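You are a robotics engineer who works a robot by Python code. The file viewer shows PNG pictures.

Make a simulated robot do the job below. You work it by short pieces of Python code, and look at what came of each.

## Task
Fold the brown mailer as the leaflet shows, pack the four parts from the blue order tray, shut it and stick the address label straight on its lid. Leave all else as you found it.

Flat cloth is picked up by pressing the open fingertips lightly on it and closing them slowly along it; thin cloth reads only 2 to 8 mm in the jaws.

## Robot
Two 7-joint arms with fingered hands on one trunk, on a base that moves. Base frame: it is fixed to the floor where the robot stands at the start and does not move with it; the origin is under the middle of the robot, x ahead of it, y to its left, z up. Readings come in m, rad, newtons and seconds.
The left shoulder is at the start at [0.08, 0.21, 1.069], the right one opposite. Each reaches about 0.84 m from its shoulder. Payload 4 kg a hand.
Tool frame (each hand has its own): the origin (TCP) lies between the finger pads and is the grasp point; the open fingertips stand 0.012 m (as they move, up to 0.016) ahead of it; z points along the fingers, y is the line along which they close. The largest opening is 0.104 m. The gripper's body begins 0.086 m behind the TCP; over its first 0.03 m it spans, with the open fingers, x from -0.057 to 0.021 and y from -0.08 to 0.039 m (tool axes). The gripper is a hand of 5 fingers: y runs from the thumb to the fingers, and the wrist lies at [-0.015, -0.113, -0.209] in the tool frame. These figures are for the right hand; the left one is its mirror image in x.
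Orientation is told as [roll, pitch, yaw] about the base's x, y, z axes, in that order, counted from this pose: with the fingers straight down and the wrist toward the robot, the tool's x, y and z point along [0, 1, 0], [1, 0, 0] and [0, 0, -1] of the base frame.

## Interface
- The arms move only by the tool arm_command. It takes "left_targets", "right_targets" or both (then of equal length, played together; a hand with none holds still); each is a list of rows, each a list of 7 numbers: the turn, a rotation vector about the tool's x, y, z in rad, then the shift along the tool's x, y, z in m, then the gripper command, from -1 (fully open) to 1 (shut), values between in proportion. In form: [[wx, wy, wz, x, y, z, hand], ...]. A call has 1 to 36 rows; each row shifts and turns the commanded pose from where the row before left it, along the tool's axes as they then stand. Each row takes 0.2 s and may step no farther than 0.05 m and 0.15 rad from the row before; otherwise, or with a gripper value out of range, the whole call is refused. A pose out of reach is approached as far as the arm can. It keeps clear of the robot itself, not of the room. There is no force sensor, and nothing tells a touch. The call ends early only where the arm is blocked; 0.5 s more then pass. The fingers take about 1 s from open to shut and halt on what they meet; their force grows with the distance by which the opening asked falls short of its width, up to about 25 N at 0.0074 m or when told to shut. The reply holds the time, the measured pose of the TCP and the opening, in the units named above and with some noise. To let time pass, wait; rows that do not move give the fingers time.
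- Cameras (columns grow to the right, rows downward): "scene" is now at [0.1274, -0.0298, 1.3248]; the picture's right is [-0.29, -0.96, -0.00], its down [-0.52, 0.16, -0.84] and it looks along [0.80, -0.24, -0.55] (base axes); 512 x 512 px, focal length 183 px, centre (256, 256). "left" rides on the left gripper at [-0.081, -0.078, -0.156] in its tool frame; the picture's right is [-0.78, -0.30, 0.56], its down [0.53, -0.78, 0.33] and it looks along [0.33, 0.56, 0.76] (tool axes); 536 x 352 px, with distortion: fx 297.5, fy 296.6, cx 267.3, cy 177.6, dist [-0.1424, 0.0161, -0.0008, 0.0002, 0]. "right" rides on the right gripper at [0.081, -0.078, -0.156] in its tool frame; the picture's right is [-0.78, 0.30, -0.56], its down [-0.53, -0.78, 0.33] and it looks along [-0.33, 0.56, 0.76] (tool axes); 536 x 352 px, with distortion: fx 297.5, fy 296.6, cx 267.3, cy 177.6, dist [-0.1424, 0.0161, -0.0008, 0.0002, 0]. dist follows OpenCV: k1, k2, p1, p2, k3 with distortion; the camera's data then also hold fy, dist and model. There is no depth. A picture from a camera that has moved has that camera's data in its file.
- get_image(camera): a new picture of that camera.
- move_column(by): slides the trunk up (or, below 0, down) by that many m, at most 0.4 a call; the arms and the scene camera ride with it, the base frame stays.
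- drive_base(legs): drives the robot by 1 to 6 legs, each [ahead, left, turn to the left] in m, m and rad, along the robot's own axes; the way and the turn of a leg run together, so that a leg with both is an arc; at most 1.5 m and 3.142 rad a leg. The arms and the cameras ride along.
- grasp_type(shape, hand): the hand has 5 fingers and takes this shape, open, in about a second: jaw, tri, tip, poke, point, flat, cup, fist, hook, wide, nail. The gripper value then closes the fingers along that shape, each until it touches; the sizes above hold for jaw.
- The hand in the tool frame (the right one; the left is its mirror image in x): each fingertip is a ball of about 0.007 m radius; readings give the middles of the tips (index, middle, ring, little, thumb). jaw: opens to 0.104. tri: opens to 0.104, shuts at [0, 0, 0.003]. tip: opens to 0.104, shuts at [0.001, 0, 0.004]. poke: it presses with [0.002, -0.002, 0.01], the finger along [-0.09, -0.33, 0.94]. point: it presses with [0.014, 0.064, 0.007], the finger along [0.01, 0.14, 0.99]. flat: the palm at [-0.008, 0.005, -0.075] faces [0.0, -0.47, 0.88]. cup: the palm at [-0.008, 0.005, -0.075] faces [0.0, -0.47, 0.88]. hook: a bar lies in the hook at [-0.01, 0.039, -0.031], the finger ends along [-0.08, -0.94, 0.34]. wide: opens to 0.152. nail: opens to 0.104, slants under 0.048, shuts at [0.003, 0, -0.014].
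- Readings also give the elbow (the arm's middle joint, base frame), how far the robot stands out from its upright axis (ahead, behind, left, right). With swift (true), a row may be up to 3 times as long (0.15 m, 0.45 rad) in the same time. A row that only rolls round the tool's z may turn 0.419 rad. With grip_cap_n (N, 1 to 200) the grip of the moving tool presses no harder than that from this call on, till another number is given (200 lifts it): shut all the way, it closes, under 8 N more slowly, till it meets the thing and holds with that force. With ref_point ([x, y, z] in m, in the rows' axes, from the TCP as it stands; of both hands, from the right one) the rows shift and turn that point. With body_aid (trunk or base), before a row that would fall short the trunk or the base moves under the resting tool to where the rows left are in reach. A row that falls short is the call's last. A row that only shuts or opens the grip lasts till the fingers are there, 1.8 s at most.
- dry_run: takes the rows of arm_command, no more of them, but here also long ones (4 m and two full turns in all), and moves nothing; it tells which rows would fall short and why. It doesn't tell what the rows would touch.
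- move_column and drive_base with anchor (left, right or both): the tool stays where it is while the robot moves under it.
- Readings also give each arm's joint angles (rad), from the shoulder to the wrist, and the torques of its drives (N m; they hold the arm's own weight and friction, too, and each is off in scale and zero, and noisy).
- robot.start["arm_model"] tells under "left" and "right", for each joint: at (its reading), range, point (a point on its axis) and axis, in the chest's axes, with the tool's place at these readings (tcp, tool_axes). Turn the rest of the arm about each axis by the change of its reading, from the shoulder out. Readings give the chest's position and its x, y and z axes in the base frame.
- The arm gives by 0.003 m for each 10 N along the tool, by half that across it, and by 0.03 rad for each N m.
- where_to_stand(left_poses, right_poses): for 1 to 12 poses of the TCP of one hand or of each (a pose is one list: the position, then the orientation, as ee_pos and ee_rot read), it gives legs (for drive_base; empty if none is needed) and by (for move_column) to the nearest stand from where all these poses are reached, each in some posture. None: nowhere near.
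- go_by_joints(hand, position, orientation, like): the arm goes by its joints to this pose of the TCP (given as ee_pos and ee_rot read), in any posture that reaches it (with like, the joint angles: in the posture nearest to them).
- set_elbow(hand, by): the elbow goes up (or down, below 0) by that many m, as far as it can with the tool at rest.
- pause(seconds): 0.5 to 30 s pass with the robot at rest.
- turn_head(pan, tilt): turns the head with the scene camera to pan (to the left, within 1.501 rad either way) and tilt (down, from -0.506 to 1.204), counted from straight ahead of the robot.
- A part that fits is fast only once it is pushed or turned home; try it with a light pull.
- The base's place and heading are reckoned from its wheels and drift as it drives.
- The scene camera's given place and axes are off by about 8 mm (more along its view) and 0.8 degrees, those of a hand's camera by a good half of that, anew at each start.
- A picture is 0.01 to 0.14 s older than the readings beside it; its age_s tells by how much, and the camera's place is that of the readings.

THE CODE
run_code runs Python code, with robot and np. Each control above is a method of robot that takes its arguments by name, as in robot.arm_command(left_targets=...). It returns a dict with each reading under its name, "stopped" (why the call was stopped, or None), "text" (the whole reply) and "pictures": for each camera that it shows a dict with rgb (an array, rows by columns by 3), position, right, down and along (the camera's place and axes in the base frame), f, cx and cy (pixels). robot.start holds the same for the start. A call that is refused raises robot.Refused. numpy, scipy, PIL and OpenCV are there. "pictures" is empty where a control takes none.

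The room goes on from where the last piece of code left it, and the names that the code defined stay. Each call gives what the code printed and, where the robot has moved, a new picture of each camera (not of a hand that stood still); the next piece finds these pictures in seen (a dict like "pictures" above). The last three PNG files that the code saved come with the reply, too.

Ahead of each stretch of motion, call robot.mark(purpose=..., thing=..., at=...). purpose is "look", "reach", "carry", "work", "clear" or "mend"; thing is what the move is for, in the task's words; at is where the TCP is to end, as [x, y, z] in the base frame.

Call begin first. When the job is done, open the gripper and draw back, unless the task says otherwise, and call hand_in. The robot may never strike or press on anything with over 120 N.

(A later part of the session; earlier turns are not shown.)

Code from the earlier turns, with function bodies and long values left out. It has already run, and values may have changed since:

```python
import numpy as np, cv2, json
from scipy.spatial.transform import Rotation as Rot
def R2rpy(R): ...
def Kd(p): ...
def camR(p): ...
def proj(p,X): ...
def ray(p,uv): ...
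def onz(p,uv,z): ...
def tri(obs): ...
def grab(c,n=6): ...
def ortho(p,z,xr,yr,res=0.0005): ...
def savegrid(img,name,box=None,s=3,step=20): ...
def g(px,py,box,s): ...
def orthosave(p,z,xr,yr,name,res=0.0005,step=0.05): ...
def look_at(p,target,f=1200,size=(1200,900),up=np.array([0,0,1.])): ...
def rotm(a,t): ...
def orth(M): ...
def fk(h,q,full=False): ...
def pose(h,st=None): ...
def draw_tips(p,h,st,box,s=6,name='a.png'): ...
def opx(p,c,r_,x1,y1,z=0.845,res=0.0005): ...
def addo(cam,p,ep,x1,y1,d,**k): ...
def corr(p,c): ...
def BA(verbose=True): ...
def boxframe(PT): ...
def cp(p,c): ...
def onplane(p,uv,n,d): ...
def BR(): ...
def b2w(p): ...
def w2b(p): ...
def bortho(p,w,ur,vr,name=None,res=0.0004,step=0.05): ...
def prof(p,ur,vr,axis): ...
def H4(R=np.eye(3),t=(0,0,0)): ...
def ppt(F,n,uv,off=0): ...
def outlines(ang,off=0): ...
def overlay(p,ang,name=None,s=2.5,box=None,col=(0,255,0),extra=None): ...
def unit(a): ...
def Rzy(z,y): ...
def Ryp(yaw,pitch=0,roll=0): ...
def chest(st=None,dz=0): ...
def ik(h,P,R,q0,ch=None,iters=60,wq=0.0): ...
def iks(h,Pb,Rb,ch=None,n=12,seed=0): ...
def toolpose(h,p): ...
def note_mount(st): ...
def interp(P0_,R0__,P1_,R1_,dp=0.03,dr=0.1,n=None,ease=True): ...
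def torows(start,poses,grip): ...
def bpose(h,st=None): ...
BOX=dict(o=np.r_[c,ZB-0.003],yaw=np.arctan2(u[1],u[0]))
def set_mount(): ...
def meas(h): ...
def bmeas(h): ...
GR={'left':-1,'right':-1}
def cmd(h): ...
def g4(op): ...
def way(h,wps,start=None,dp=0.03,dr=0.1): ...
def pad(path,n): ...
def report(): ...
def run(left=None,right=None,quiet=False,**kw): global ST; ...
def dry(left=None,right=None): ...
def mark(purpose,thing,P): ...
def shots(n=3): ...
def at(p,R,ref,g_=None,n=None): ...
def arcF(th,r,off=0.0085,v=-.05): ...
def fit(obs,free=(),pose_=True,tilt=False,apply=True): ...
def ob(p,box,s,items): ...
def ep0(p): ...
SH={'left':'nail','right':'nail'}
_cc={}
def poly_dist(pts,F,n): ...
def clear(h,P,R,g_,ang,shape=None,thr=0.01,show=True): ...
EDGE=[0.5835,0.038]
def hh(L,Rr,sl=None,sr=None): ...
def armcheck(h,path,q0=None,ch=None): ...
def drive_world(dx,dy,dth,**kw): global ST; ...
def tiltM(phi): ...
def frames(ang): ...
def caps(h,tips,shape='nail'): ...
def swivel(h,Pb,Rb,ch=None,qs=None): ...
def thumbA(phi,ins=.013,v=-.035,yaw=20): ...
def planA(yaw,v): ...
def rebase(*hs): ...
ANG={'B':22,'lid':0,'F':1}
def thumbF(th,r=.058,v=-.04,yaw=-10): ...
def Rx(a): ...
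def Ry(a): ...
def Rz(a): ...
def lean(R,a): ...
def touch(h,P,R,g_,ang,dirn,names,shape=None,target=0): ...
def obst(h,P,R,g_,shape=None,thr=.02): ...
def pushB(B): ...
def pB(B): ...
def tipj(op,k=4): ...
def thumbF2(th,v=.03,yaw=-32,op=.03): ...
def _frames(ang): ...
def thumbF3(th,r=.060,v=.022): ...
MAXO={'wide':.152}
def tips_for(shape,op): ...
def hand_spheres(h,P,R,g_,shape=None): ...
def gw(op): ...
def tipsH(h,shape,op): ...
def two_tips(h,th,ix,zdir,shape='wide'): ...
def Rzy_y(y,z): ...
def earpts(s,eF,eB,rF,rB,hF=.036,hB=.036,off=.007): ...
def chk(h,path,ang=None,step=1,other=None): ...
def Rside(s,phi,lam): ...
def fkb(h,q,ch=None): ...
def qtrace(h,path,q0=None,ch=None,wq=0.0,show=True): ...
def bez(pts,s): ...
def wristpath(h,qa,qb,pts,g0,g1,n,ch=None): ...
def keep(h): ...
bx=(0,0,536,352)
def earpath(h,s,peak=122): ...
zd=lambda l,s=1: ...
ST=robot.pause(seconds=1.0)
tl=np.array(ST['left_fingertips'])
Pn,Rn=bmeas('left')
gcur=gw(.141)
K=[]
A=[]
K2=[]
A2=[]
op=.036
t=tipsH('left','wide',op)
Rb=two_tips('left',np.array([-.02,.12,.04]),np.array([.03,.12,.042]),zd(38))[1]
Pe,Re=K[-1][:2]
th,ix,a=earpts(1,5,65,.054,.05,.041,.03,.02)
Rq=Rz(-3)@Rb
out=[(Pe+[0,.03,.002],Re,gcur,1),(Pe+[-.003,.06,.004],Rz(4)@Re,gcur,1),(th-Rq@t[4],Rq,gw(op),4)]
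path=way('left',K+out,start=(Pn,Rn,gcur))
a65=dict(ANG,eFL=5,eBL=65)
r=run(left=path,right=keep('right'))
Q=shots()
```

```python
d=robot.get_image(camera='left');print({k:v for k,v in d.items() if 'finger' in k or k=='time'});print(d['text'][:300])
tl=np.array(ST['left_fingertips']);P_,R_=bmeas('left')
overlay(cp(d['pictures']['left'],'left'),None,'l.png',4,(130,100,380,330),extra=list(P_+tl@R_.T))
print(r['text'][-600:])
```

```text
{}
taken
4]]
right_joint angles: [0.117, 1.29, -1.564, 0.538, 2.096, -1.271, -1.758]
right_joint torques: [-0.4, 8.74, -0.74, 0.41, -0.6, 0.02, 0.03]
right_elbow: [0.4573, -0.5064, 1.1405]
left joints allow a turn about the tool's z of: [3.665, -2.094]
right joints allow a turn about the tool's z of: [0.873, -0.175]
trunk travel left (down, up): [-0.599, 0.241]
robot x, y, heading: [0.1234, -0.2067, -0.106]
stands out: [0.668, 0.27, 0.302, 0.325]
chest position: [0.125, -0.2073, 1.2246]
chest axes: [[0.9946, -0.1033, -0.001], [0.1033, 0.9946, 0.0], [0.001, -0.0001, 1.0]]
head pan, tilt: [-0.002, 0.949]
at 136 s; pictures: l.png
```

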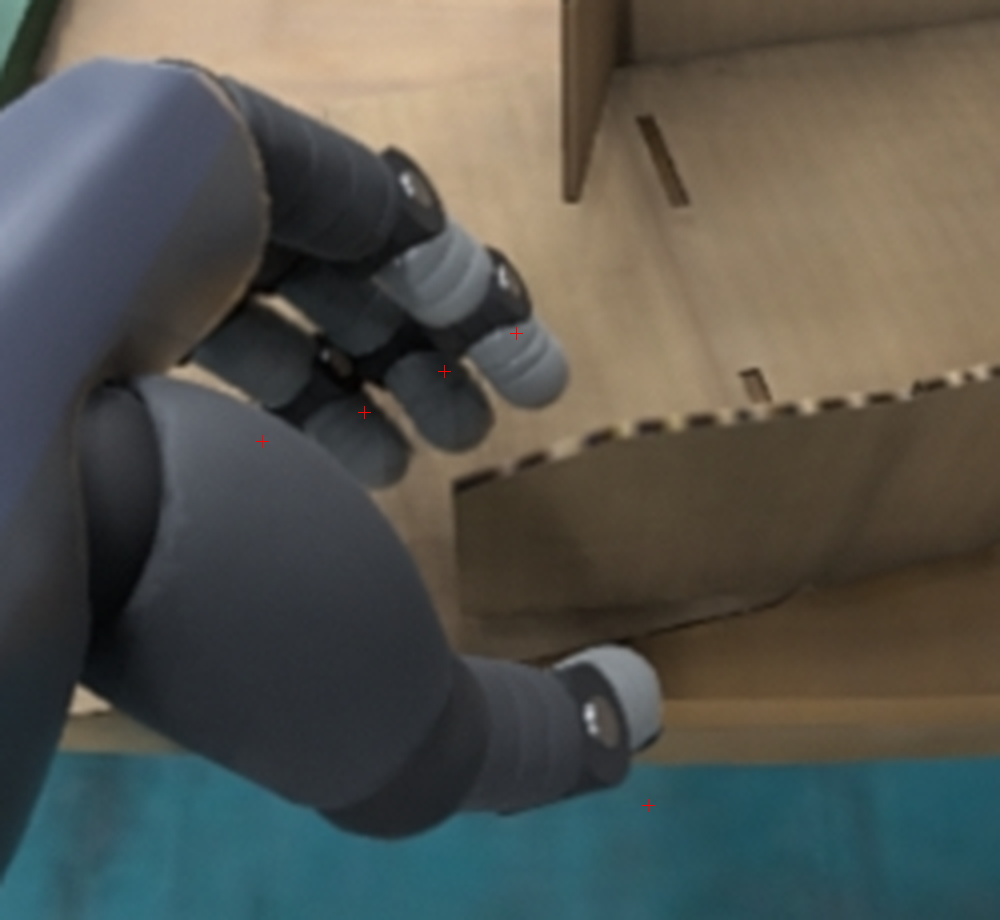

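```python
rebase('left')
K2=[];A2=[]
for e,off,eB in[(8,.007,65),(22,.007,65),(36,.007,65),(50,.007,65),(65,.007,65),(80,.007,80),(95,.007,95),(110,.007,110),(122,.007,122)]:
    th,ix,a=earpts(1,e,eB,np.interp(e,[0,60],[.056,.054]),.05,.040,.03,off);R_=Rz(np.interp(e,[0,30,65],[-3,8,0]))@Rb
    K2.append((th-R_@t[4],R_,gw(op),1));A2.append(a)
    print(e,np.round(th,3),np.round(K2[-1][0]+R_@t[0],3),clear('left',*K2[-1][:3],a))
Pk=K2[-1][0]
mark('work','left ears of the mailer',Pk)
r=run(left=way('left',K2+[(Pk,Rb,gw(op),1)]),right=keep('right'))
Q=shots();overlay(Q['left'],a,'l.png',2)
```

```text
8 [-0.073  0.168  0.041] [-0.023  0.168  0.043] {'eFL': (0, [0, -25, 2])}
22 [-0.06   0.166  0.041] [-0.01   0.171  0.043] {'eFL': (0, [0, -25, 2])}
36 [-0.047  0.161  0.04 ] [0.003 0.167 0.042] {'eFL': (0, [0, -25, 2])}
50 [-0.036  0.153  0.04 ] [0.014 0.156 0.042] {'eFL': (0, [0, -25, 2]), 'eBL': (7, [-6, 25, 3])}
65 [-0.027  0.143  0.039] [0.023 0.143 0.041] {'eFL': (0, [0, -25, 2]), 'eBL': (-6, [-6, 25, 3])}
80 [-0.021  0.13   0.039] [0.029 0.13  0.041] {'eFL': (0, [0, -25, 2]), 'eBL': (0, [-6, 25, 3])}
95 [-0.018  0.116  0.039] [0.032 0.116 0.041] {'eFL': (0, [0, -25, 2]), 'eBL': (0, [-6, 25, 3])}
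110 [-0.019  0.102  0.039] [0.031 0.102 0.041] {'eFL': (0, [0, -25, 2]), 'eBL': (-1, [-6, 25, 3])}
122 [-0.022  0.091  0.039] [0.028 0.091 0.041] {'eFL': (0, [0, -25, 2]), 'eBL': (2, [-6, 25, 3])}
left tcp [0.0045 0.0952 0.0394] err mm [ 2.1  0.7 -0.5] rot [-0.3  0.2 -0. ] gap 0.0338 ix [0.0296 0.0907 0.0385] th [-0.0202  0.089   0.0382]
    q [0.543, 0.222, -0.688, 1.749, 0.246, -1.044, 0.822] tq [-0.48, 4.78, -0.8, 5.81, 0.31, 0.94, 0.01] elb [-0.37  0.36  0.08]
right tcp [ 0.0036 -0.0318  0.0115] err mm [-0.2  1.1  7.5] rot [ 0.1 -0.4  0.2] gap 0.0847 ix [-0.0001  0.0168  0.0074] th [ 0.0092 -0.0816  0.0091]
    q [0.119, 1.292, -1.564, 0.541, 2.096, -1.271, -1.756] tq [-0.49, 8.55, -0.75, 0.45, -0.57, 0.13, -0.01] elb [-0.28 -0.21  0.29]
at 138 s; pictures: scene, left, l.png
```

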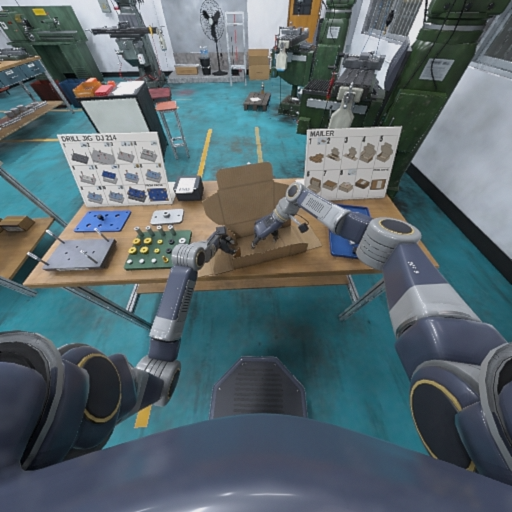

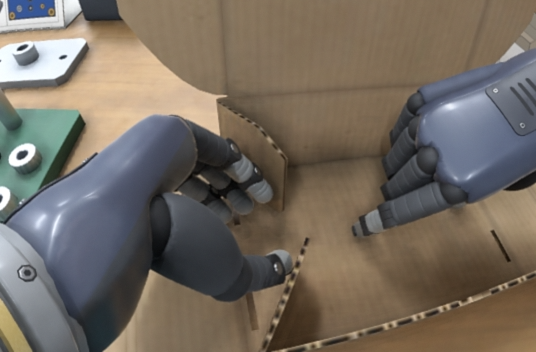

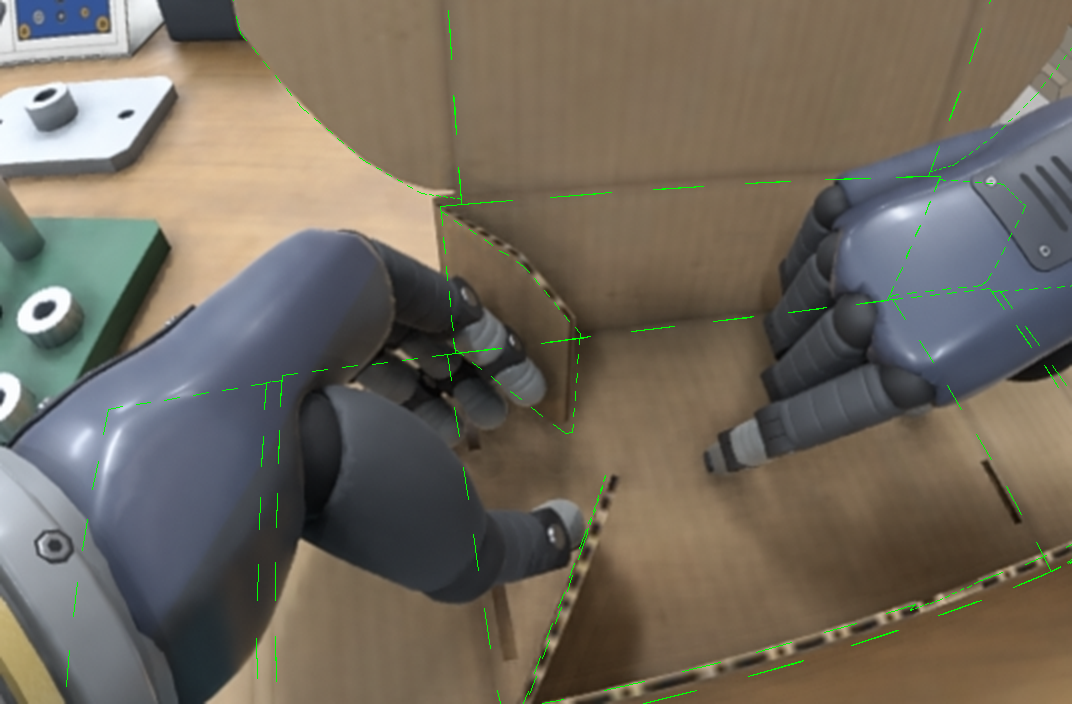

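```python
import copy
BOX0=copy.deepcopy(BOX)
def keyposes(s):
    h='left' if s>0 else 'right';tj=lambda op:tipsH(h,'jaw',op)[4]
    return {'hold':(np.array([0,s*.035,.01]),Ryp(-s*90)),
     'ears':(np.array([0.,s*.17,.04]),Ryp(0,0,-s*38)),'ears2':(np.array([0.,s*.095,.04]),Ryp(0,0,-s*38)),
     'lift0':at([-.058,s*.24,-.01],Ryp(-s*35,70),tj(.104))[:2],
     'lift1':at([-.05,s*.135,.052],Ryp(-s*42,85),tj(.104))[:2],
     'r90':at([-.03,s*.126,.045],Rside(s,90,42),tj(.06))[:2],
     'r55':at([-.02,s*.124,.045],Rside(s,55,30),tj(.06))[:2],
     'r0':at([-.01,s*.124,.04],Rside(s,0,15),tj(.06))[:2]}
BOX.update(o=np.array([.608,-.265,.8499]),yaw=-.04)
for back in(0,.08):
  ch=chest();ch=(ch[0]-[back,0,0],ch[1]);print('back',back)
  for s in(1,-1):
    h='left' if s>0 else 'right';kp=keyposes(s);q=np.array(ST[h+'_joint angles']);prev=None
    for k,(P_,R_) in kp.items():
        seg=interp(*prev,P_,R_) if prev else [(P_,R_)]
        for a_,b_ in seg: q,e,m,el=ik(h,b2w(a_),BR()@b_,q,ch,wq=.1)
        prev=(P_,R_);print(h,k,np.round(q,2),'e %.3f m %.2f'%(e,m),np.round(w2b(el),2))
BOX.update(copy.deepcopy(BOX0))
```

```text
back 0
left hold [ 0.44  0.78 -1.05  1.32  1.19 -1.34 -0.94] e 0.000 m 0.66 [-0.21  0.34  0.15]
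left ears [ 1.03  0.16 -0.82  1.81  0.75 -1.27  0.13] e 0.000 m 0.74 [-0.39  0.28  0.07]
left ears2 [ 0.81  0.13 -0.84  1.83  0.57 -1.15  0.34] e 0.000 m 0.73 [-0.39  0.27  0.07]
left lift0 [ 0.8  -0.2  -0.05  1.46  1.93 -1.41 -1.95] e 0.000 m 0.60 [-0.45  0.19  0.08]
left lift1 [ 0.89 -0.28 -0.41  1.51  2.13 -1.38 -2.08] e 0.000 m 0.62 [-0.47  0.18  0.09]
left r90 [ 0.95 -0.09 -0.6   1.21  2.29 -1.49 -2.19] e 0.000 m 0.51 [-0.43  0.22  0.08]
left r55 [ 0.77  0.05 -0.46  1.52  1.69 -1.41 -1.88] e 0.000 m 0.59 [-0.4   0.25  0.07]
left r0 [ 0.72  0.63 -1.1   1.68  1.   -1.37 -1.04] e 0.000 m 0.63 [-0.27  0.36  0.13]
right hold [ 0.54  1.16 -1.58  1.24  1.75 -1.07 -1.09] e 0.000 m 0.94 [-0.21 -0.35  0.25]
right ears [ 1.13  0.42 -1.01  1.63  1.   -1.21  0.09] e 0.000 m 0.74 [-0.4  -0.29  0.1 ]
right ears2 [ 0.95  0.32 -1.    1.72  0.81 -1.16  0.25] e 0.000 m 0.85 [-0.39 -0.25  0.09]
right lift0 [ 0.82  0.02 -0.08  1.27  1.9  -1.51 -1.88] e 0.000 m 0.50 [-0.43 -0.17  0.07]
right lift1 [ 0.68 -0.09 -0.24  1.38  2.18 -1.44 -1.98] e 0.000 m 0.57 [-0.46 -0.15  0.08]
right r90 [ 0.57  0.09 -0.24  1.06  2.31 -1.58 -2.1 ] e 0.000 m 0.43 [-0.42 -0.18  0.07]
right r55 [ 0.62  0.22 -0.3   1.34  1.73 -1.56 -1.88] e 0.000 m 0.45 [-0.39 -0.21  0.08]
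right r0 [ 0.79  0.79 -1.22  1.58  1.23 -1.32 -1.18] e 0.000 m 0.69 [-0.3  -0.34  0.16]
back 0.08
left hold [ 0.26  0.98 -0.97  0.9   1.33 -1.3  -1.14] e 0.000 m 0.71 [-0.24  0.31  0.2 ]
left ears [ 0.91  0.51 -0.93  1.51  0.91 -1.07  0.28] e 0.000 m 0.94 [-0.4   0.35  0.11]
left ears2 [ 0.73  0.49 -0.95  1.54  0.74 -0.99  0.5 ] e 0.000 m 1.02 [-0.38  0.33  0.1 ]
left lift0 [ 0.84  0.03 -0.29  1.27  2.01 -1.23 -1.99] e 0.000 m 0.78 [-0.49  0.24  0.07]
left lift1 [ 0.6   0.02 -0.37  1.3   2.34 -1.19 -2.18] e 0.000 m 0.52 [-0.49  0.24  0.07]
left r90 [ 0.27  0.19 -0.06  0.95  2.41 -1.42 -2.26] e 0.000 m 0.45 [-0.44  0.25  0.08]
left r55 [ 0.2   0.31  0.13  1.23  1.63 -1.41 -1.91] e 0.000 m 0.59 [-0.4   0.25  0.08]
left r0 [ 0.47  0.76 -0.84  1.34  1.05 -1.36 -1.19] e 0.000 m 0.65 [-0.3   0.33  0.15]
right hold [ 0.28  1.19 -1.41  0.77  1.83 -1.18 -1.32] e 0.000 m 0.74 [-0.25 -0.29  0.26]
right ears [ 0.85  0.66 -0.95  1.33  1.12 -1.04  0.13] e 0.000 m 0.96 [-0.41 -0.33  0.13]
right ears2 [ 0.72  0.62 -0.99  1.41  0.96 -0.97  0.34] e 0.000 m 1.04 [-0.4  -0.31  0.12]
right lift0 [ 0.7   0.22 -0.18  1.07  2.01 -1.32 -1.96] e 0.000 m 0.68 [-0.47 -0.21  0.08]
right lift1 [ 0.23  0.16  0.08  1.15  2.24 -1.33 -2.05] e 0.000 m 0.62 [-0.48 -0.18  0.07]
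right r90 [ 0.06  0.36  0.37  0.76  2.14 -1.61 -2.14] e 0.000 m 0.40 [-0.41 -0.18  0.09]
right r55 [ 0.26  0.46  0.05  1.03  1.65 -1.54 -1.95] e 0.000 m 0.47 [-0.39 -0.21  0.1 ]
right r0 [ 0.51  0.9  -0.99  1.22  1.26 -1.31 -1.32] e 0.000 m 0.70 [-0.32 -0.32  0.18]
at 138 s; pictures: none, as the robot has not moved
```

```python
def inbox(B_,P,R):
    Rb_=rotm([0,0,1],B_['yaw']);return w2b(Rb_@np.array(P,float)+B_['o']),BR().T@Rb_@R
class useBOX:
    def __init__(s,B_): s.B=B_
    def __enter__(s): s.old=copy.deepcopy(BOX);BOX.update(copy.deepcopy(s.B))
    def __exit__(s,*a): BOX.update(s.old)
BT={'o':np.array([.608,-.264,BOX['o'][2]]),'yaw':-.04}
def lerpB(s_): return {'o':BOX['o']+(BT['o']-BOX['o'])*s_,'yaw':BOX['yaw']+(BT['yaw']-BOX['yaw'])*s_}
ANG.update(eFL=82,eBL=82,B=75,F=93)
Pr_,Rr_=cmd('right');gr=GR['right'];Rk=lean(Ryp(90),-4)
tN=np.array([0,0,.004])
hook=at([-.0625,-.044,.05],Rk,tN,gr)
print(clear('right',*hook,ANG),clear('right',*at([-.0625,-.044,.05],Rk,tN,gr),ANG,thr=.02))
Pl_,Rl_=cmd('left');gl=GR['left']
# left first clears the ears while the right still presses
wl=[(Pl_+[0,.03,.002],Rl_,gl,1),(Pl_+[0,.055,.012],Rl_,gl,1),(Pl_+[-.01,.065,.045],Rz(-6)@Rl_,gl,2)]
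LA=inbox(BT,[-.005,.135,.125],Rside(1,12,8))
wl+=[(*LA,gw(.085),12)]
pl=way('left',wl)
wr=[(Pr_,Rr_,gr,3),(Pr_+[-.004,0,.016],Rr_,gr,1),(hook[0]+[.012,0,-.004],Rk,gr,3),(*hook,1)]+[(*inbox(lerpB(s_),*hook[:2]),gr,1) for s_ in(.08,.2,.34,.48,.62,.76,.9,1)]
pr=way('right',wr);print(len(pl),len(pr))
for i,(a_,b_) in enumerate(zip(pl,pr)):
    s_=([0]*8+[.08,.2,.34,.48,.62,.76,.9,1])[i];Wl=(b2w(a_[0]),BR()@a_[1]);h_=hh(a_,b_);o_=obst('left',*a_)
    with useBOX(lerpB(s_)): print(i,clear('left',w2b(Wl[0]),BR().T@Wl[1],a_[2],ANG),o_,h_)
armcheck('left',pl);armcheck('right',pr);dry(pl,pr)
```

```text
{'F': (-1, [0, -52, -20]), 'eFR': (9, [0, -52, -20])} {'F': (-1, [0, -52, -20]), 'eFR': (9, [0, -52, -20])}
16 16
0 {'eFL': (-7, [0, -25, 2]), 'eBL': (-8, [-6, 25, 3])} {} 89
1 {} {} 115
2 {} {} 123
3 {} {} 127
4 {} {} 126
5 {} {} 125
6 {} {} 125
7 {} {} 122
8 {} {} 115
9 {} {} 110
10 {} {} 105
11 {} {} 100
12 {} {} 96
13 {} {} 91
14 {} {} 87
15 {} {} 84
left ik err 0.0000 margin 0.68 elbow w 0.076 end q [ 0.94  0.98 -1.21  1.62  1.62 -1.33 -1.05]
right ik err 0.0001 margin 0.43 elbow w 0.219 end q [ 0.68  1.04 -1.42  1.53  1.57 -1.3  -0.88]
every row is in reach
left
at 138 s; pictures: scene
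```

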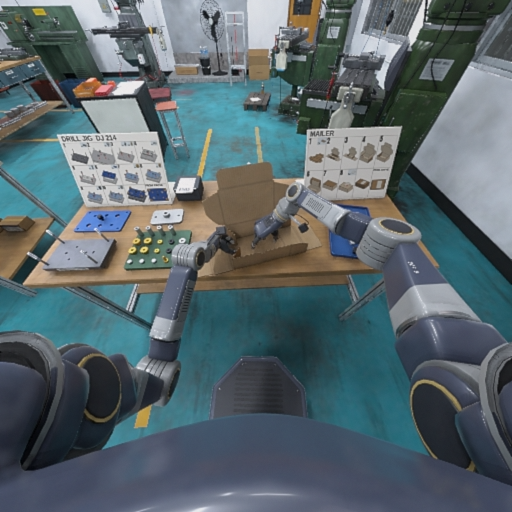

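```python
mark('carry','mailer',pr[-1][0])
r=run(pl,pr)
BOX.update(copy.deepcopy(BT));report()
Q=shots();overlay(Q['left'],ANG,'l.png',2);overlay(Q['right'],ANG,'r.png',2);overlay(Q['scene'],ANG,'s.png',4,(150,160,370,330))
```

```text
Traceback (most recent call last):
  File "code89", line 2, in <module>
    r=run(pl,pr)
  File "code19", line 35, in run
    r=robot.arm_command(**a,**kw);ST=r
Refused: row 5 steps farther than a row can; nothing moved
at 138 s; pictures: scene
```

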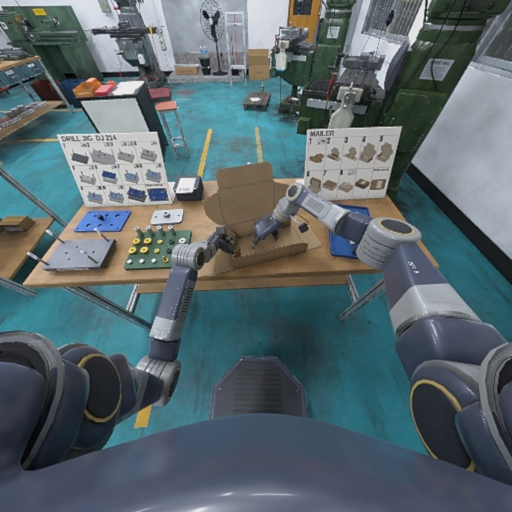

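```python
def steps(h,p):
    q=[cmd(h)]+p;return round(max(np.linalg.norm(a[0]-b[0]) for a,b in zip(q,q[1:])),3),round(max(np.linalg.norm(Rot.from_matrix(a[1].T@b[1]).as_rotvec()) for a,b in zip(q,q[1:])),3)
wl[-1]=(*LA,gw(.085),14);pl=way('left',wl)
wr=[(Pr_,Rr_,gr,3),(Pr_+[-.004,0,.016],Rr_,gr,1),(hook[0]+[.012,0,-.004],Rk,gr,3),(*hook,1)]+[(*inbox(lerpB(s_),*hook[:2]),gr,1) for s_ in(.06,.15,.26,.38,.5,.62,.74,.85,.94,1)]
pr=way('right',wr);print(steps('left',pl),steps('right',pr))
r=run(pl,pr)
BOX.update(copy.deepcopy(BT));report()
Q=shots();overlay(Q['left'],ANG,'l.png',2);overlay(Q['right'],ANG,'r.png',2);overlay(Q['scene'],ANG,'s.png',4,(150,160,370,330))
```

```text
(np.float64(0.03), np.float64(0.134)) (np.float64(0.02), np.float64(0.066))
left tcp [-0.0609  0.1352  0.1243] err mm [-1.1 -1.  -0.7] rot [-0.1  0.3 -0.1] gap 0.083 ix [-0.0776  0.0879  0.1304] th [-0.0484  0.183   0.1105]
    q [0.717, 0.696, -0.738, 1.639, 1.314, -1.656, -1.082] tq [0.07, 6.98, 1.31, 3.68, 0.85, 0.66, 0.04] elb [-0.25  0.42  0.13]
right tcp [-0.1588 -0.0251  0.0528] err mm [-1.  -0.9 -1.2] rot [-0.3  0.   0.3] gap 0.0864 ix [-0.1477  0.0223  0.0483] th [-0.1712 -0.0747  0.0503]
    q [0.675, 1.398, -1.787, 1.555, 1.955, -0.956, -0.935] tq [-0.1, 10.21, 5.03, 0.95, 0.59, 0.43, 0.03] elb [-0.39 -0.32  0.33]
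left tcp [-0.0058  0.1338  0.1243] err mm [-0.8 -1.2 -0.7] rot [-0.2  0.2 -0.1] gap 0.083 ix [-0.0109  0.0839  0.1304] th [-0.005   0.1832  0.1105]
    q [0.717, 0.696, -0.738, 1.639, 1.314, -1.656, -1.082] tq [0.07, 6.98, 1.31, 3.68, 0.85, 0.66, 0.04] elb [-0.26  0.36  0.13]
right tcp [-0.063  -0.0451  0.0528] err mm [-0.8 -1.1 -1.2] rot [-0.3 -0.   0.3] gap 0.0864 ix [-0.0635  0.0035  0.0483] th [-0.0634 -0.0962  0.0503]
    q [0.675, 1.398, -1.787, 1.555, 1.955, -0.956, -0.935] tq [-0.1, 10.21, 5.03, 0.95, 0.59, 0.43, 0.03] elb [-0.21 -0.39  0.33]
at 143 s; pictures: scene, right, left, l.png, r.png, s.png
```

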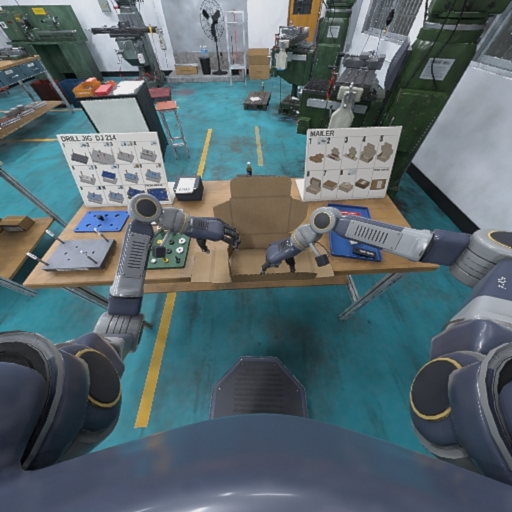

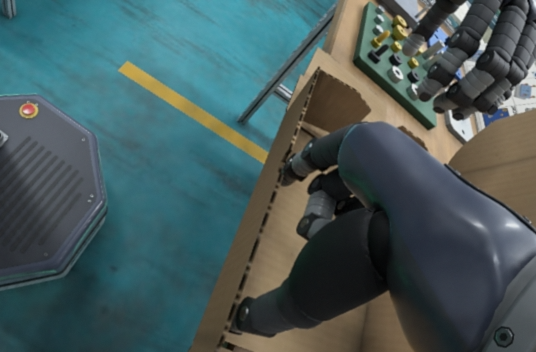

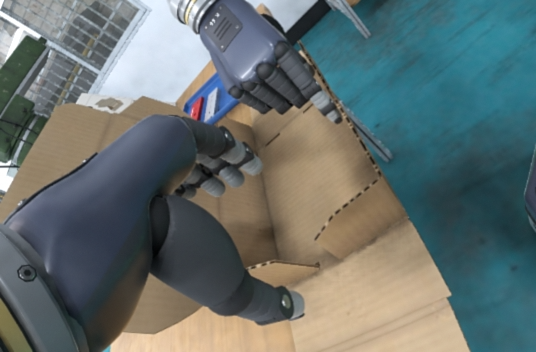

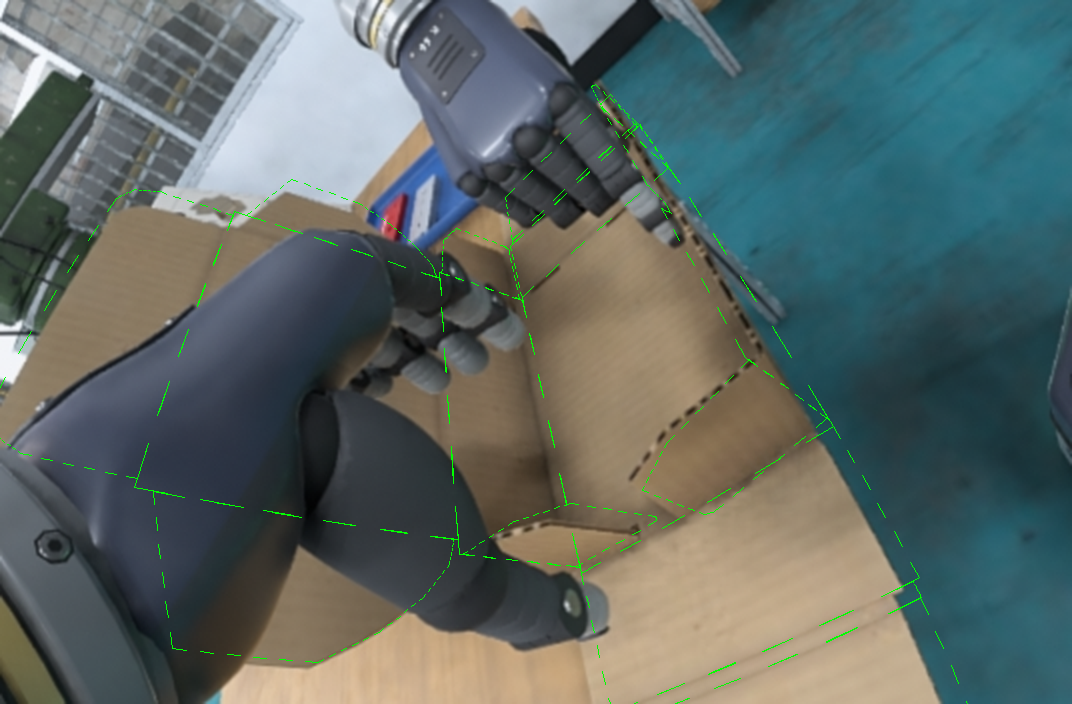

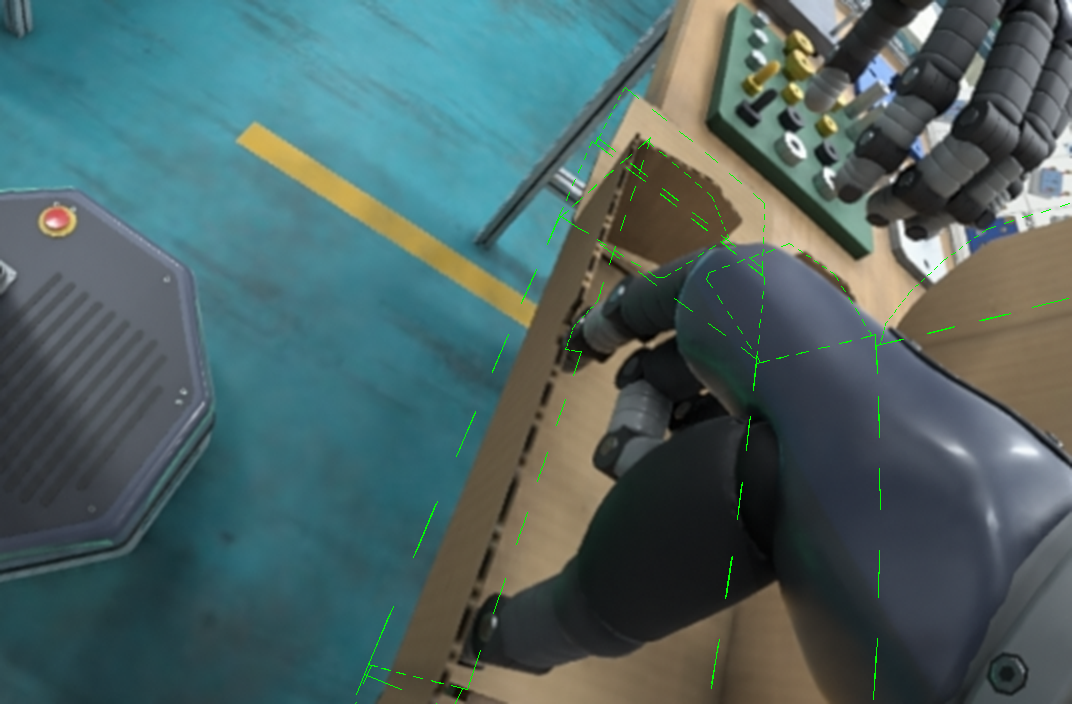

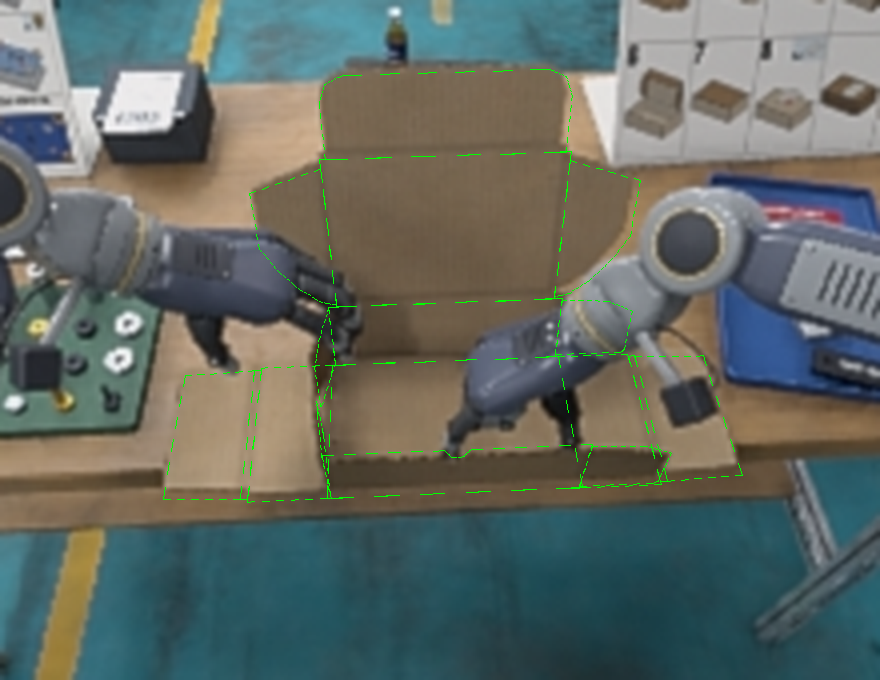

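```python
sb=(150,160,370,330)
obs=ob(Q['scene'],sb,4,[((165,487),'IL',(-.0685,.263)),((186,369),'IL',(.0685,.263)),((738,468),'IR',(-.0685,-.263)),((703,350),'IR',(.0685,-.263)),((445,64),'tuck',((.357,-.05),(.357,.05)),0),((252,189),'dL',(.263,.167),0),((636,178),'dR',(.263,-.167),0),((400,459),'F',((-.146,.02),(-.146,.1)),0)])
obs+=ob(Q['left'],bx,2,[((892,593),'SL',(-.0746,.187)),((817,438),'SL',(-.0746,.1154)),((940,700),'IL',((-.0715,.1935),(-.0685,.263))),((580,640),'SL',((.0746,.12),(.0746,.187))),((760,355),'F',(-.146,.112),0),((632,478),'eFL',(-.1275,.1825),0),((640,528),'eBL',(.1275,.1825),0),((538,400),'base',((.073,0),(.073,.1)))])
obs+=ob(Q['right'],bx,2,[((636,96),'IL',(-.0685,.263)),((640,135),'F',(-.146,.112),0),((472,600),'F',((-.146,-.02),(-.146,-.1)),0),((445,555),'base',((-.076,-.02),(-.076,-.1)),-.0013),((742,222),'eFL',(-.1275,.1825),0)])
fit(obs,('B','F','eFL','eBL'));print(BOX,ANG)
overlay(Q['left'],ANG,'l.png',2);overlay(Q['right'],ANG,'r.png',2)
edge_pts=[w2b(np.array([EDGE[0]+EDGE[1]*y,y,.85])) for y in np.arange(-.66,.16,.03)]
overlay(Q['scene'],ANG,'s.png',5,(150,200,370,320),extra=edge_pts);print(np.round(edge_pts[5],3),np.round(edge_pts[22],3))
```

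```text
shift mm (box) [ 9.3  1.7 -0. ] dyaw 0.31 tilt [-0. -0.] {'B': np.float64(90.8), 'F': np.float64(81.3), 'eFL': np.float64(83.0), 'eBL': np.float64(74.7)} res [ -0.6   1.   -0.5  -0.   -0.   -1.   -1.1  -0.7  10.9  -2.9   8.5   3.6
   7.4  -0.1   3.9  -1.   -0.4   0.2  -0.2   0.3   0.8  -2.   -2.3   0.3
 -13.1   0.4  -2.2  -0.3  -2.    0.1  -3.2   2.4  -3.4   1.4  -1.2]
{'o': array([ 0.61734688, -0.2626454 ,  0.84990399]), 'yaw': np.float64(-0.03467245601699248)} {'B': np.float64(90.75529069226704), 'lid': 0, 'F': np.float64(81.2682474886565), 'dL': 0, 'tuck': 0, 'eFL': np.float64(83.01292649094681), 'eBL': np.float64(74.72195944159715)}
[-0.045 -0.249  0.   ] [-0.043  0.261  0.   ]
at 143 s; pictures: l.png, r.png, s.png
```

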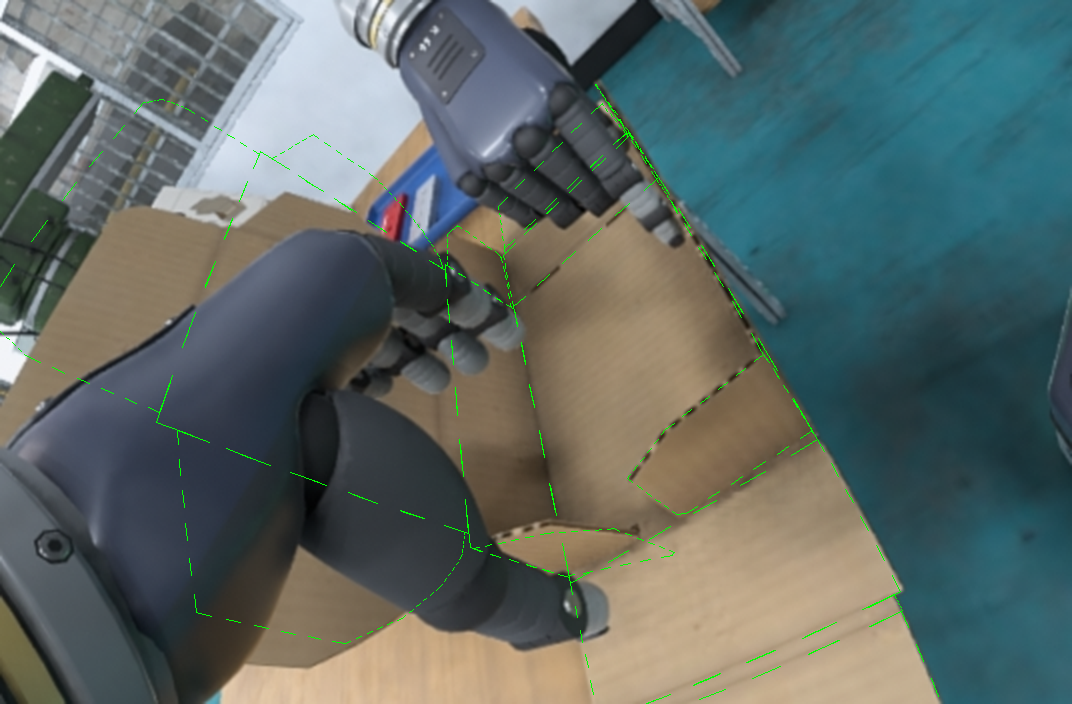

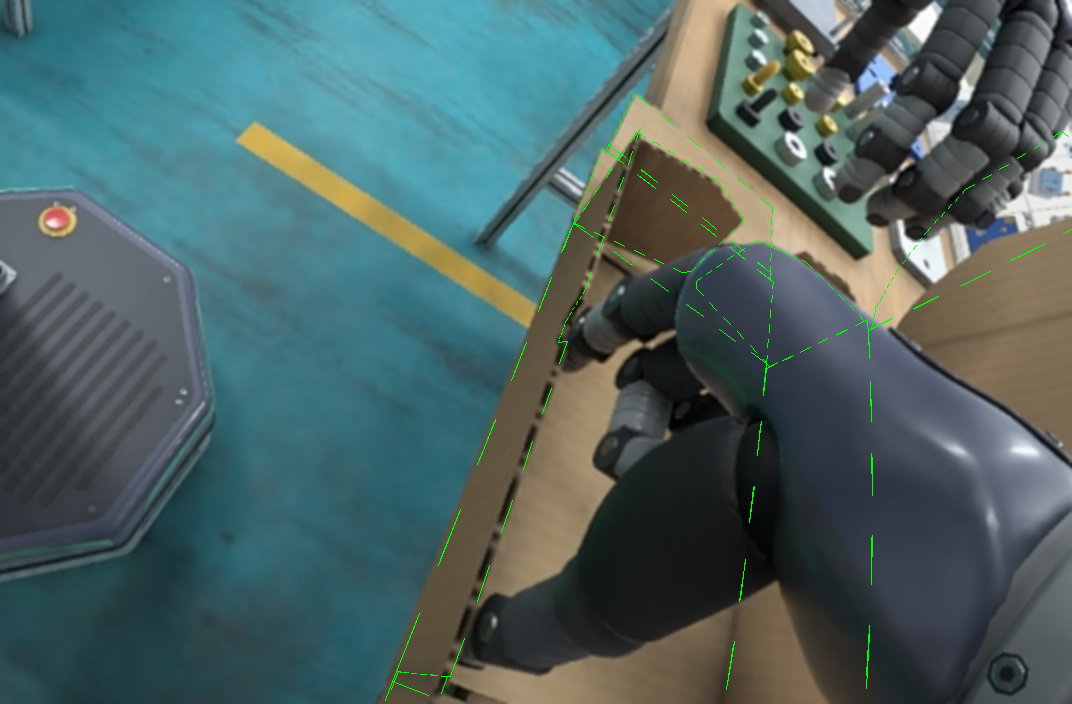

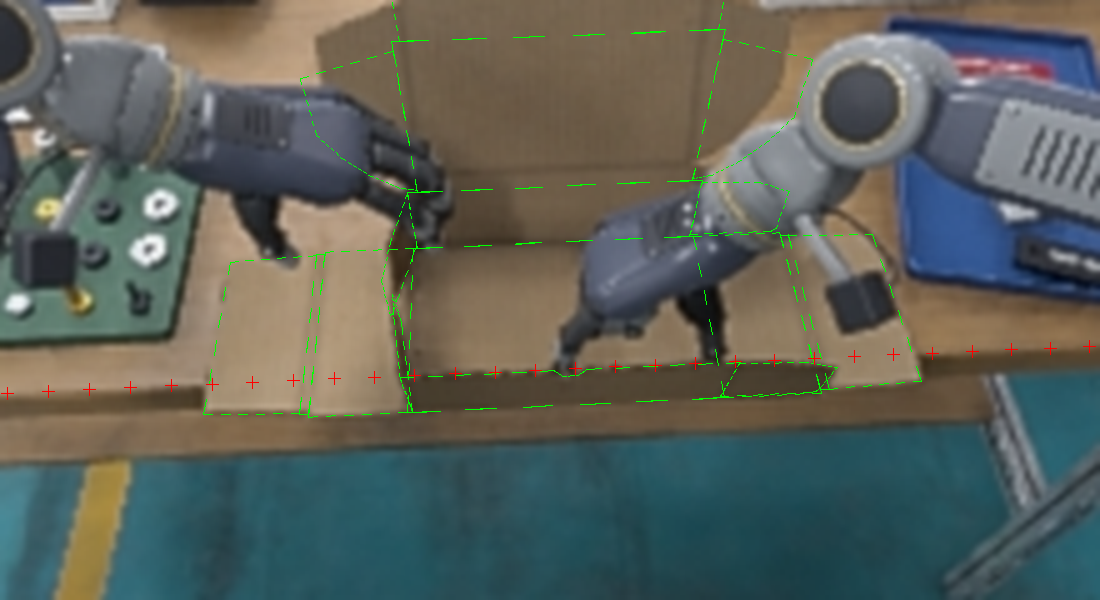

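```python
obs2=[o for o in obs if o[2]!='eBL']+ob(Q['left'],bx,2,[((640,528),'eBL',(.1275,.1825),0)])[:0]
ANG['B']=75;fit(obs2,('B','F','eFL'));print(BOX,ANG)
ANG.update(F=91,eFL=85,eBL=85)
rebase('left','right')
def holdpose(s,op=.075,v=.042,u=.008,press=.0065,shape='wide'):
    return (np.array([u,s*v,.003+.007+.0032-press]),Ryp(-s*90),1-2*op/MAXO.get(shape,.104))
HL=holdpose(1);print('hold',clear('left',*holdpose(1,press=0),ANG,thr=.02))
Pl_,Rl_=cmd('left');Pr_,Rr_=cmd('right');gr=GR['right']
s=-1;op=.038;tR=tipsH('right','jaw',op)
RbR=two_tips('right',np.array([-.02,-.12,.04]),np.array([.032,-.12,.042]),zd(38,-1),'jaw')[1]
th,ix,a=earpts(-1,0,0,.058,.05,.04,.03,.02);PE=th-RbR@tR[4];print(PE)
preR=(PE+[.01,-.04,.045],RbR,gr)
wr=[(Pr_+[.012,0,.004],Rr_,gr,1),(Pr_+[.018,-.004,.03],Rr_,gr,1),(Pr_+[.018,-.02,.058],Rz(-5)@Rr_,gr,1),(*preR,13)]
pr=way('right',wr)
wl=[(Pl_,Rl_,GR['left'],3),(HL[0]+[0,.012,.10],HL[1],HL[2],6),(HL[0]+[0,0,.05],HL[1],HL[2],2),(HL[0]+[0,0,.016],HL[1],HL[2],2),(*HL,3)]
pl=way('left',wl);print(len(pl),len(pr),steps('left',pl),steps('right',pr))
for i,(a_,b_) in enumerate(zip(pl,pr)): print(i,clear('left',*a_,ANG),clear('right',*b_,ANG),obst('right',*b_),hh(a_,b_))
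print(clear('right',preR[0],preR[1],-1,ANG,'jaw'))
armcheck('left',pl);armcheck('right',pr);dry(pl,pr)
```

```text
shift mm (box) [ 0.1 -1.  -0. ] dyaw -0.31 tilt [-0. -0.] {'B': np.float64(75.7), 'F': np.float64(81.1), 'eFL': np.float64(82.1)} res [-0.3  0.6 -0.1 -0.3  0.2 -0.6 -0.7 -0.5  0.6 -0.7 -0.4  0.5 -0.8 -0.1
  2.1 -1.1 -1.4  0.  -1.8 -0.4 -0.1 -2.1 -2.8  0.6 -2.2  0.5 -1.1  0.4
 -2.5  1.3 -3.8  1.9 -1.1]
{'o': array([ 0.61739039, -0.26368295,  0.84990399]), 'yaw': np.float64(-0.040134198327520465)} {'B': np.float64(75.68656123314527), 'lid': 0, 'F': np.float64(81.10460252166405), 'dL': 0, 'tuck': 0, 'eFL': np.float64(82.11774593868799), 'eBL': np.float64(74.72195944159715)}
hold {'base': (-1, [11, 44, 4]), 'eFL': (18, [0, -50, -21]), 'eBL': (16, [0, -50, -21]), 'table': (2, [11, 44, 4])}
[-0.06963887 -0.17389892  0.04297971]
16 16 (np.float64(0.026), np.float64(0.042)) (np.float64(0.032), np.float64(0.129))
0 {} {'F': (4, [0, -51, -16])} {} 79
1 {} {} {} 75
2 {} {} {} 87
3 {} {} {} 86
4 {} {} {} 86
5 {} {} {} 86
6 {} {} {} 87
7 {} {} {} 90
8 {} {} {} 93
9 {} {} {} 101
10 {} {} {} 111
11 {} {} {} 128
12 {'base': (9, [11, 44, 4])} {} {} 146
13 {'base': (3, [11, 44, 4]), 'table': (6, [11, 44, 4])} {} {} 164
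14 {'base': (-2, [11, 44, 4]), 'table': (1, [11, 44, 4])} {} {} 181
15 {'base': (-7, [11, 44, 4]), 'table': (-4, [11, 44, 4])} {} {} 198
{}
left ik err 0.0000 margin 0.51 elbow w 0.162 end q [ 0.5   0.94 -1.27  1.25  1.39 -1.21 -0.96]
right ik err 0.0000 margin 0.49 elbow w 0.087 end q [ 1.29  0.33 -0.9   1.87  0.96 -1.47  0.14]
every row is in reach
left
at 143 s; pictures: scene
```

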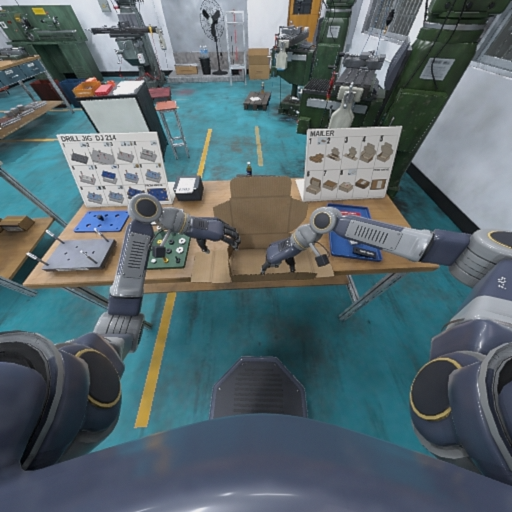

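```python
HL=holdpose(1,press=.0055);wl[-1]=(*HL,3);pl=way('left',wl)
mark('reach','right ears of the mailer, base held by the left hand',preR[0])
r=run(pl,pr)
ST=robot.grasp_type(shape='jaw',hand='right');SH['right']='jaw';GR['right']=-1
report();print(ST['left_fingertips'],ST['right_fingertips'])
Q=shots();overlay(Q['left'],ANG,'l.png',2);overlay(Q['right'],ANG,'r.png',2)
```

```text
left tcp [0.0084 0.0399 0.0128] err mm [ 0.4 -2.1  5.1] rot [-0.4 -0.2 -0.1] gap 0.0721 ix [ 0.003  -0.0032  0.0092] th [0.0079 0.0867 0.0093]
    q [0.384, 0.757, -0.901, 1.276, 1.131, -1.414, -1.012] tq [0.96, 6.24, -0.19, 1.55, -0.71, -0.07, -0.16] elb [-0.22  0.32  0.15]
right tcp [-0.0595 -0.2158  0.089 ] err mm [ 0.1 -1.9  1. ] rot [0.2 0.  0.1] gap 0.0864 ix [-0.0109 -0.2181  0.0848] th [-0.1102 -0.2085  0.088 ]
    q [1.389, 1.607, -2.112, 1.883, 1.995, -0.201, 0.288] tq [-0.38, 9.29, 4.32, 0.63, 0.12, 0.74, 0.03] elb [-0.41 -0.48  0.4 ]
left tcp [0.009  0.0411 0.0138] err mm [ 1.  -0.9  6.1] rot [-0.5 -0.3  0. ] gap 0.0771 ix [ 0.0036 -0.0038  0.0105] th [0.0093 0.0852 0.009 ]
    q [0.387, 0.757, -0.899, 1.279, 1.133, -1.414, -1.014] tq [0.54, 5.88, -0.83, 1.1, -0.95, -0.17, -0.12] elb [-0.22  0.32  0.15]
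right tcp [-0.0598 -0.2157  0.089 ] err mm [-0.2 -1.8  1. ] rot [0.3 0.  0. ] gap 0.0999 ix [-0.003  -0.2139  0.0882] th [-0.1198 -0.2081  0.0884]
    q [1.389, 1.607, -2.112, 1.883, 1.995, -0.201, 0.288] tq [0.26, 9.19, 4.86, 1.23, 0.11, 0.95, 0.02] elb [-0.41 -0.48  0.4 ]
[[-0.0054, 0.0449, 0.0036], [0.0108, 0.0447, 0.0039], [0.0268, 0.0455, 0.0003], [0.0415, 0.0459, -0.0148], [0.0003, -0.0441, 0.0045]] [[0.0061, 0.0563, 0.0045], [-0.0108, 0.0515, 0.0036], [-0.0281, 0.0535, 0.0005], [-0.0424, 0.0477, -0.0137], [0.0, -0.0604, 0.0023]]
at 147 s; pictures: scene, right, left, l.png, r.png
```

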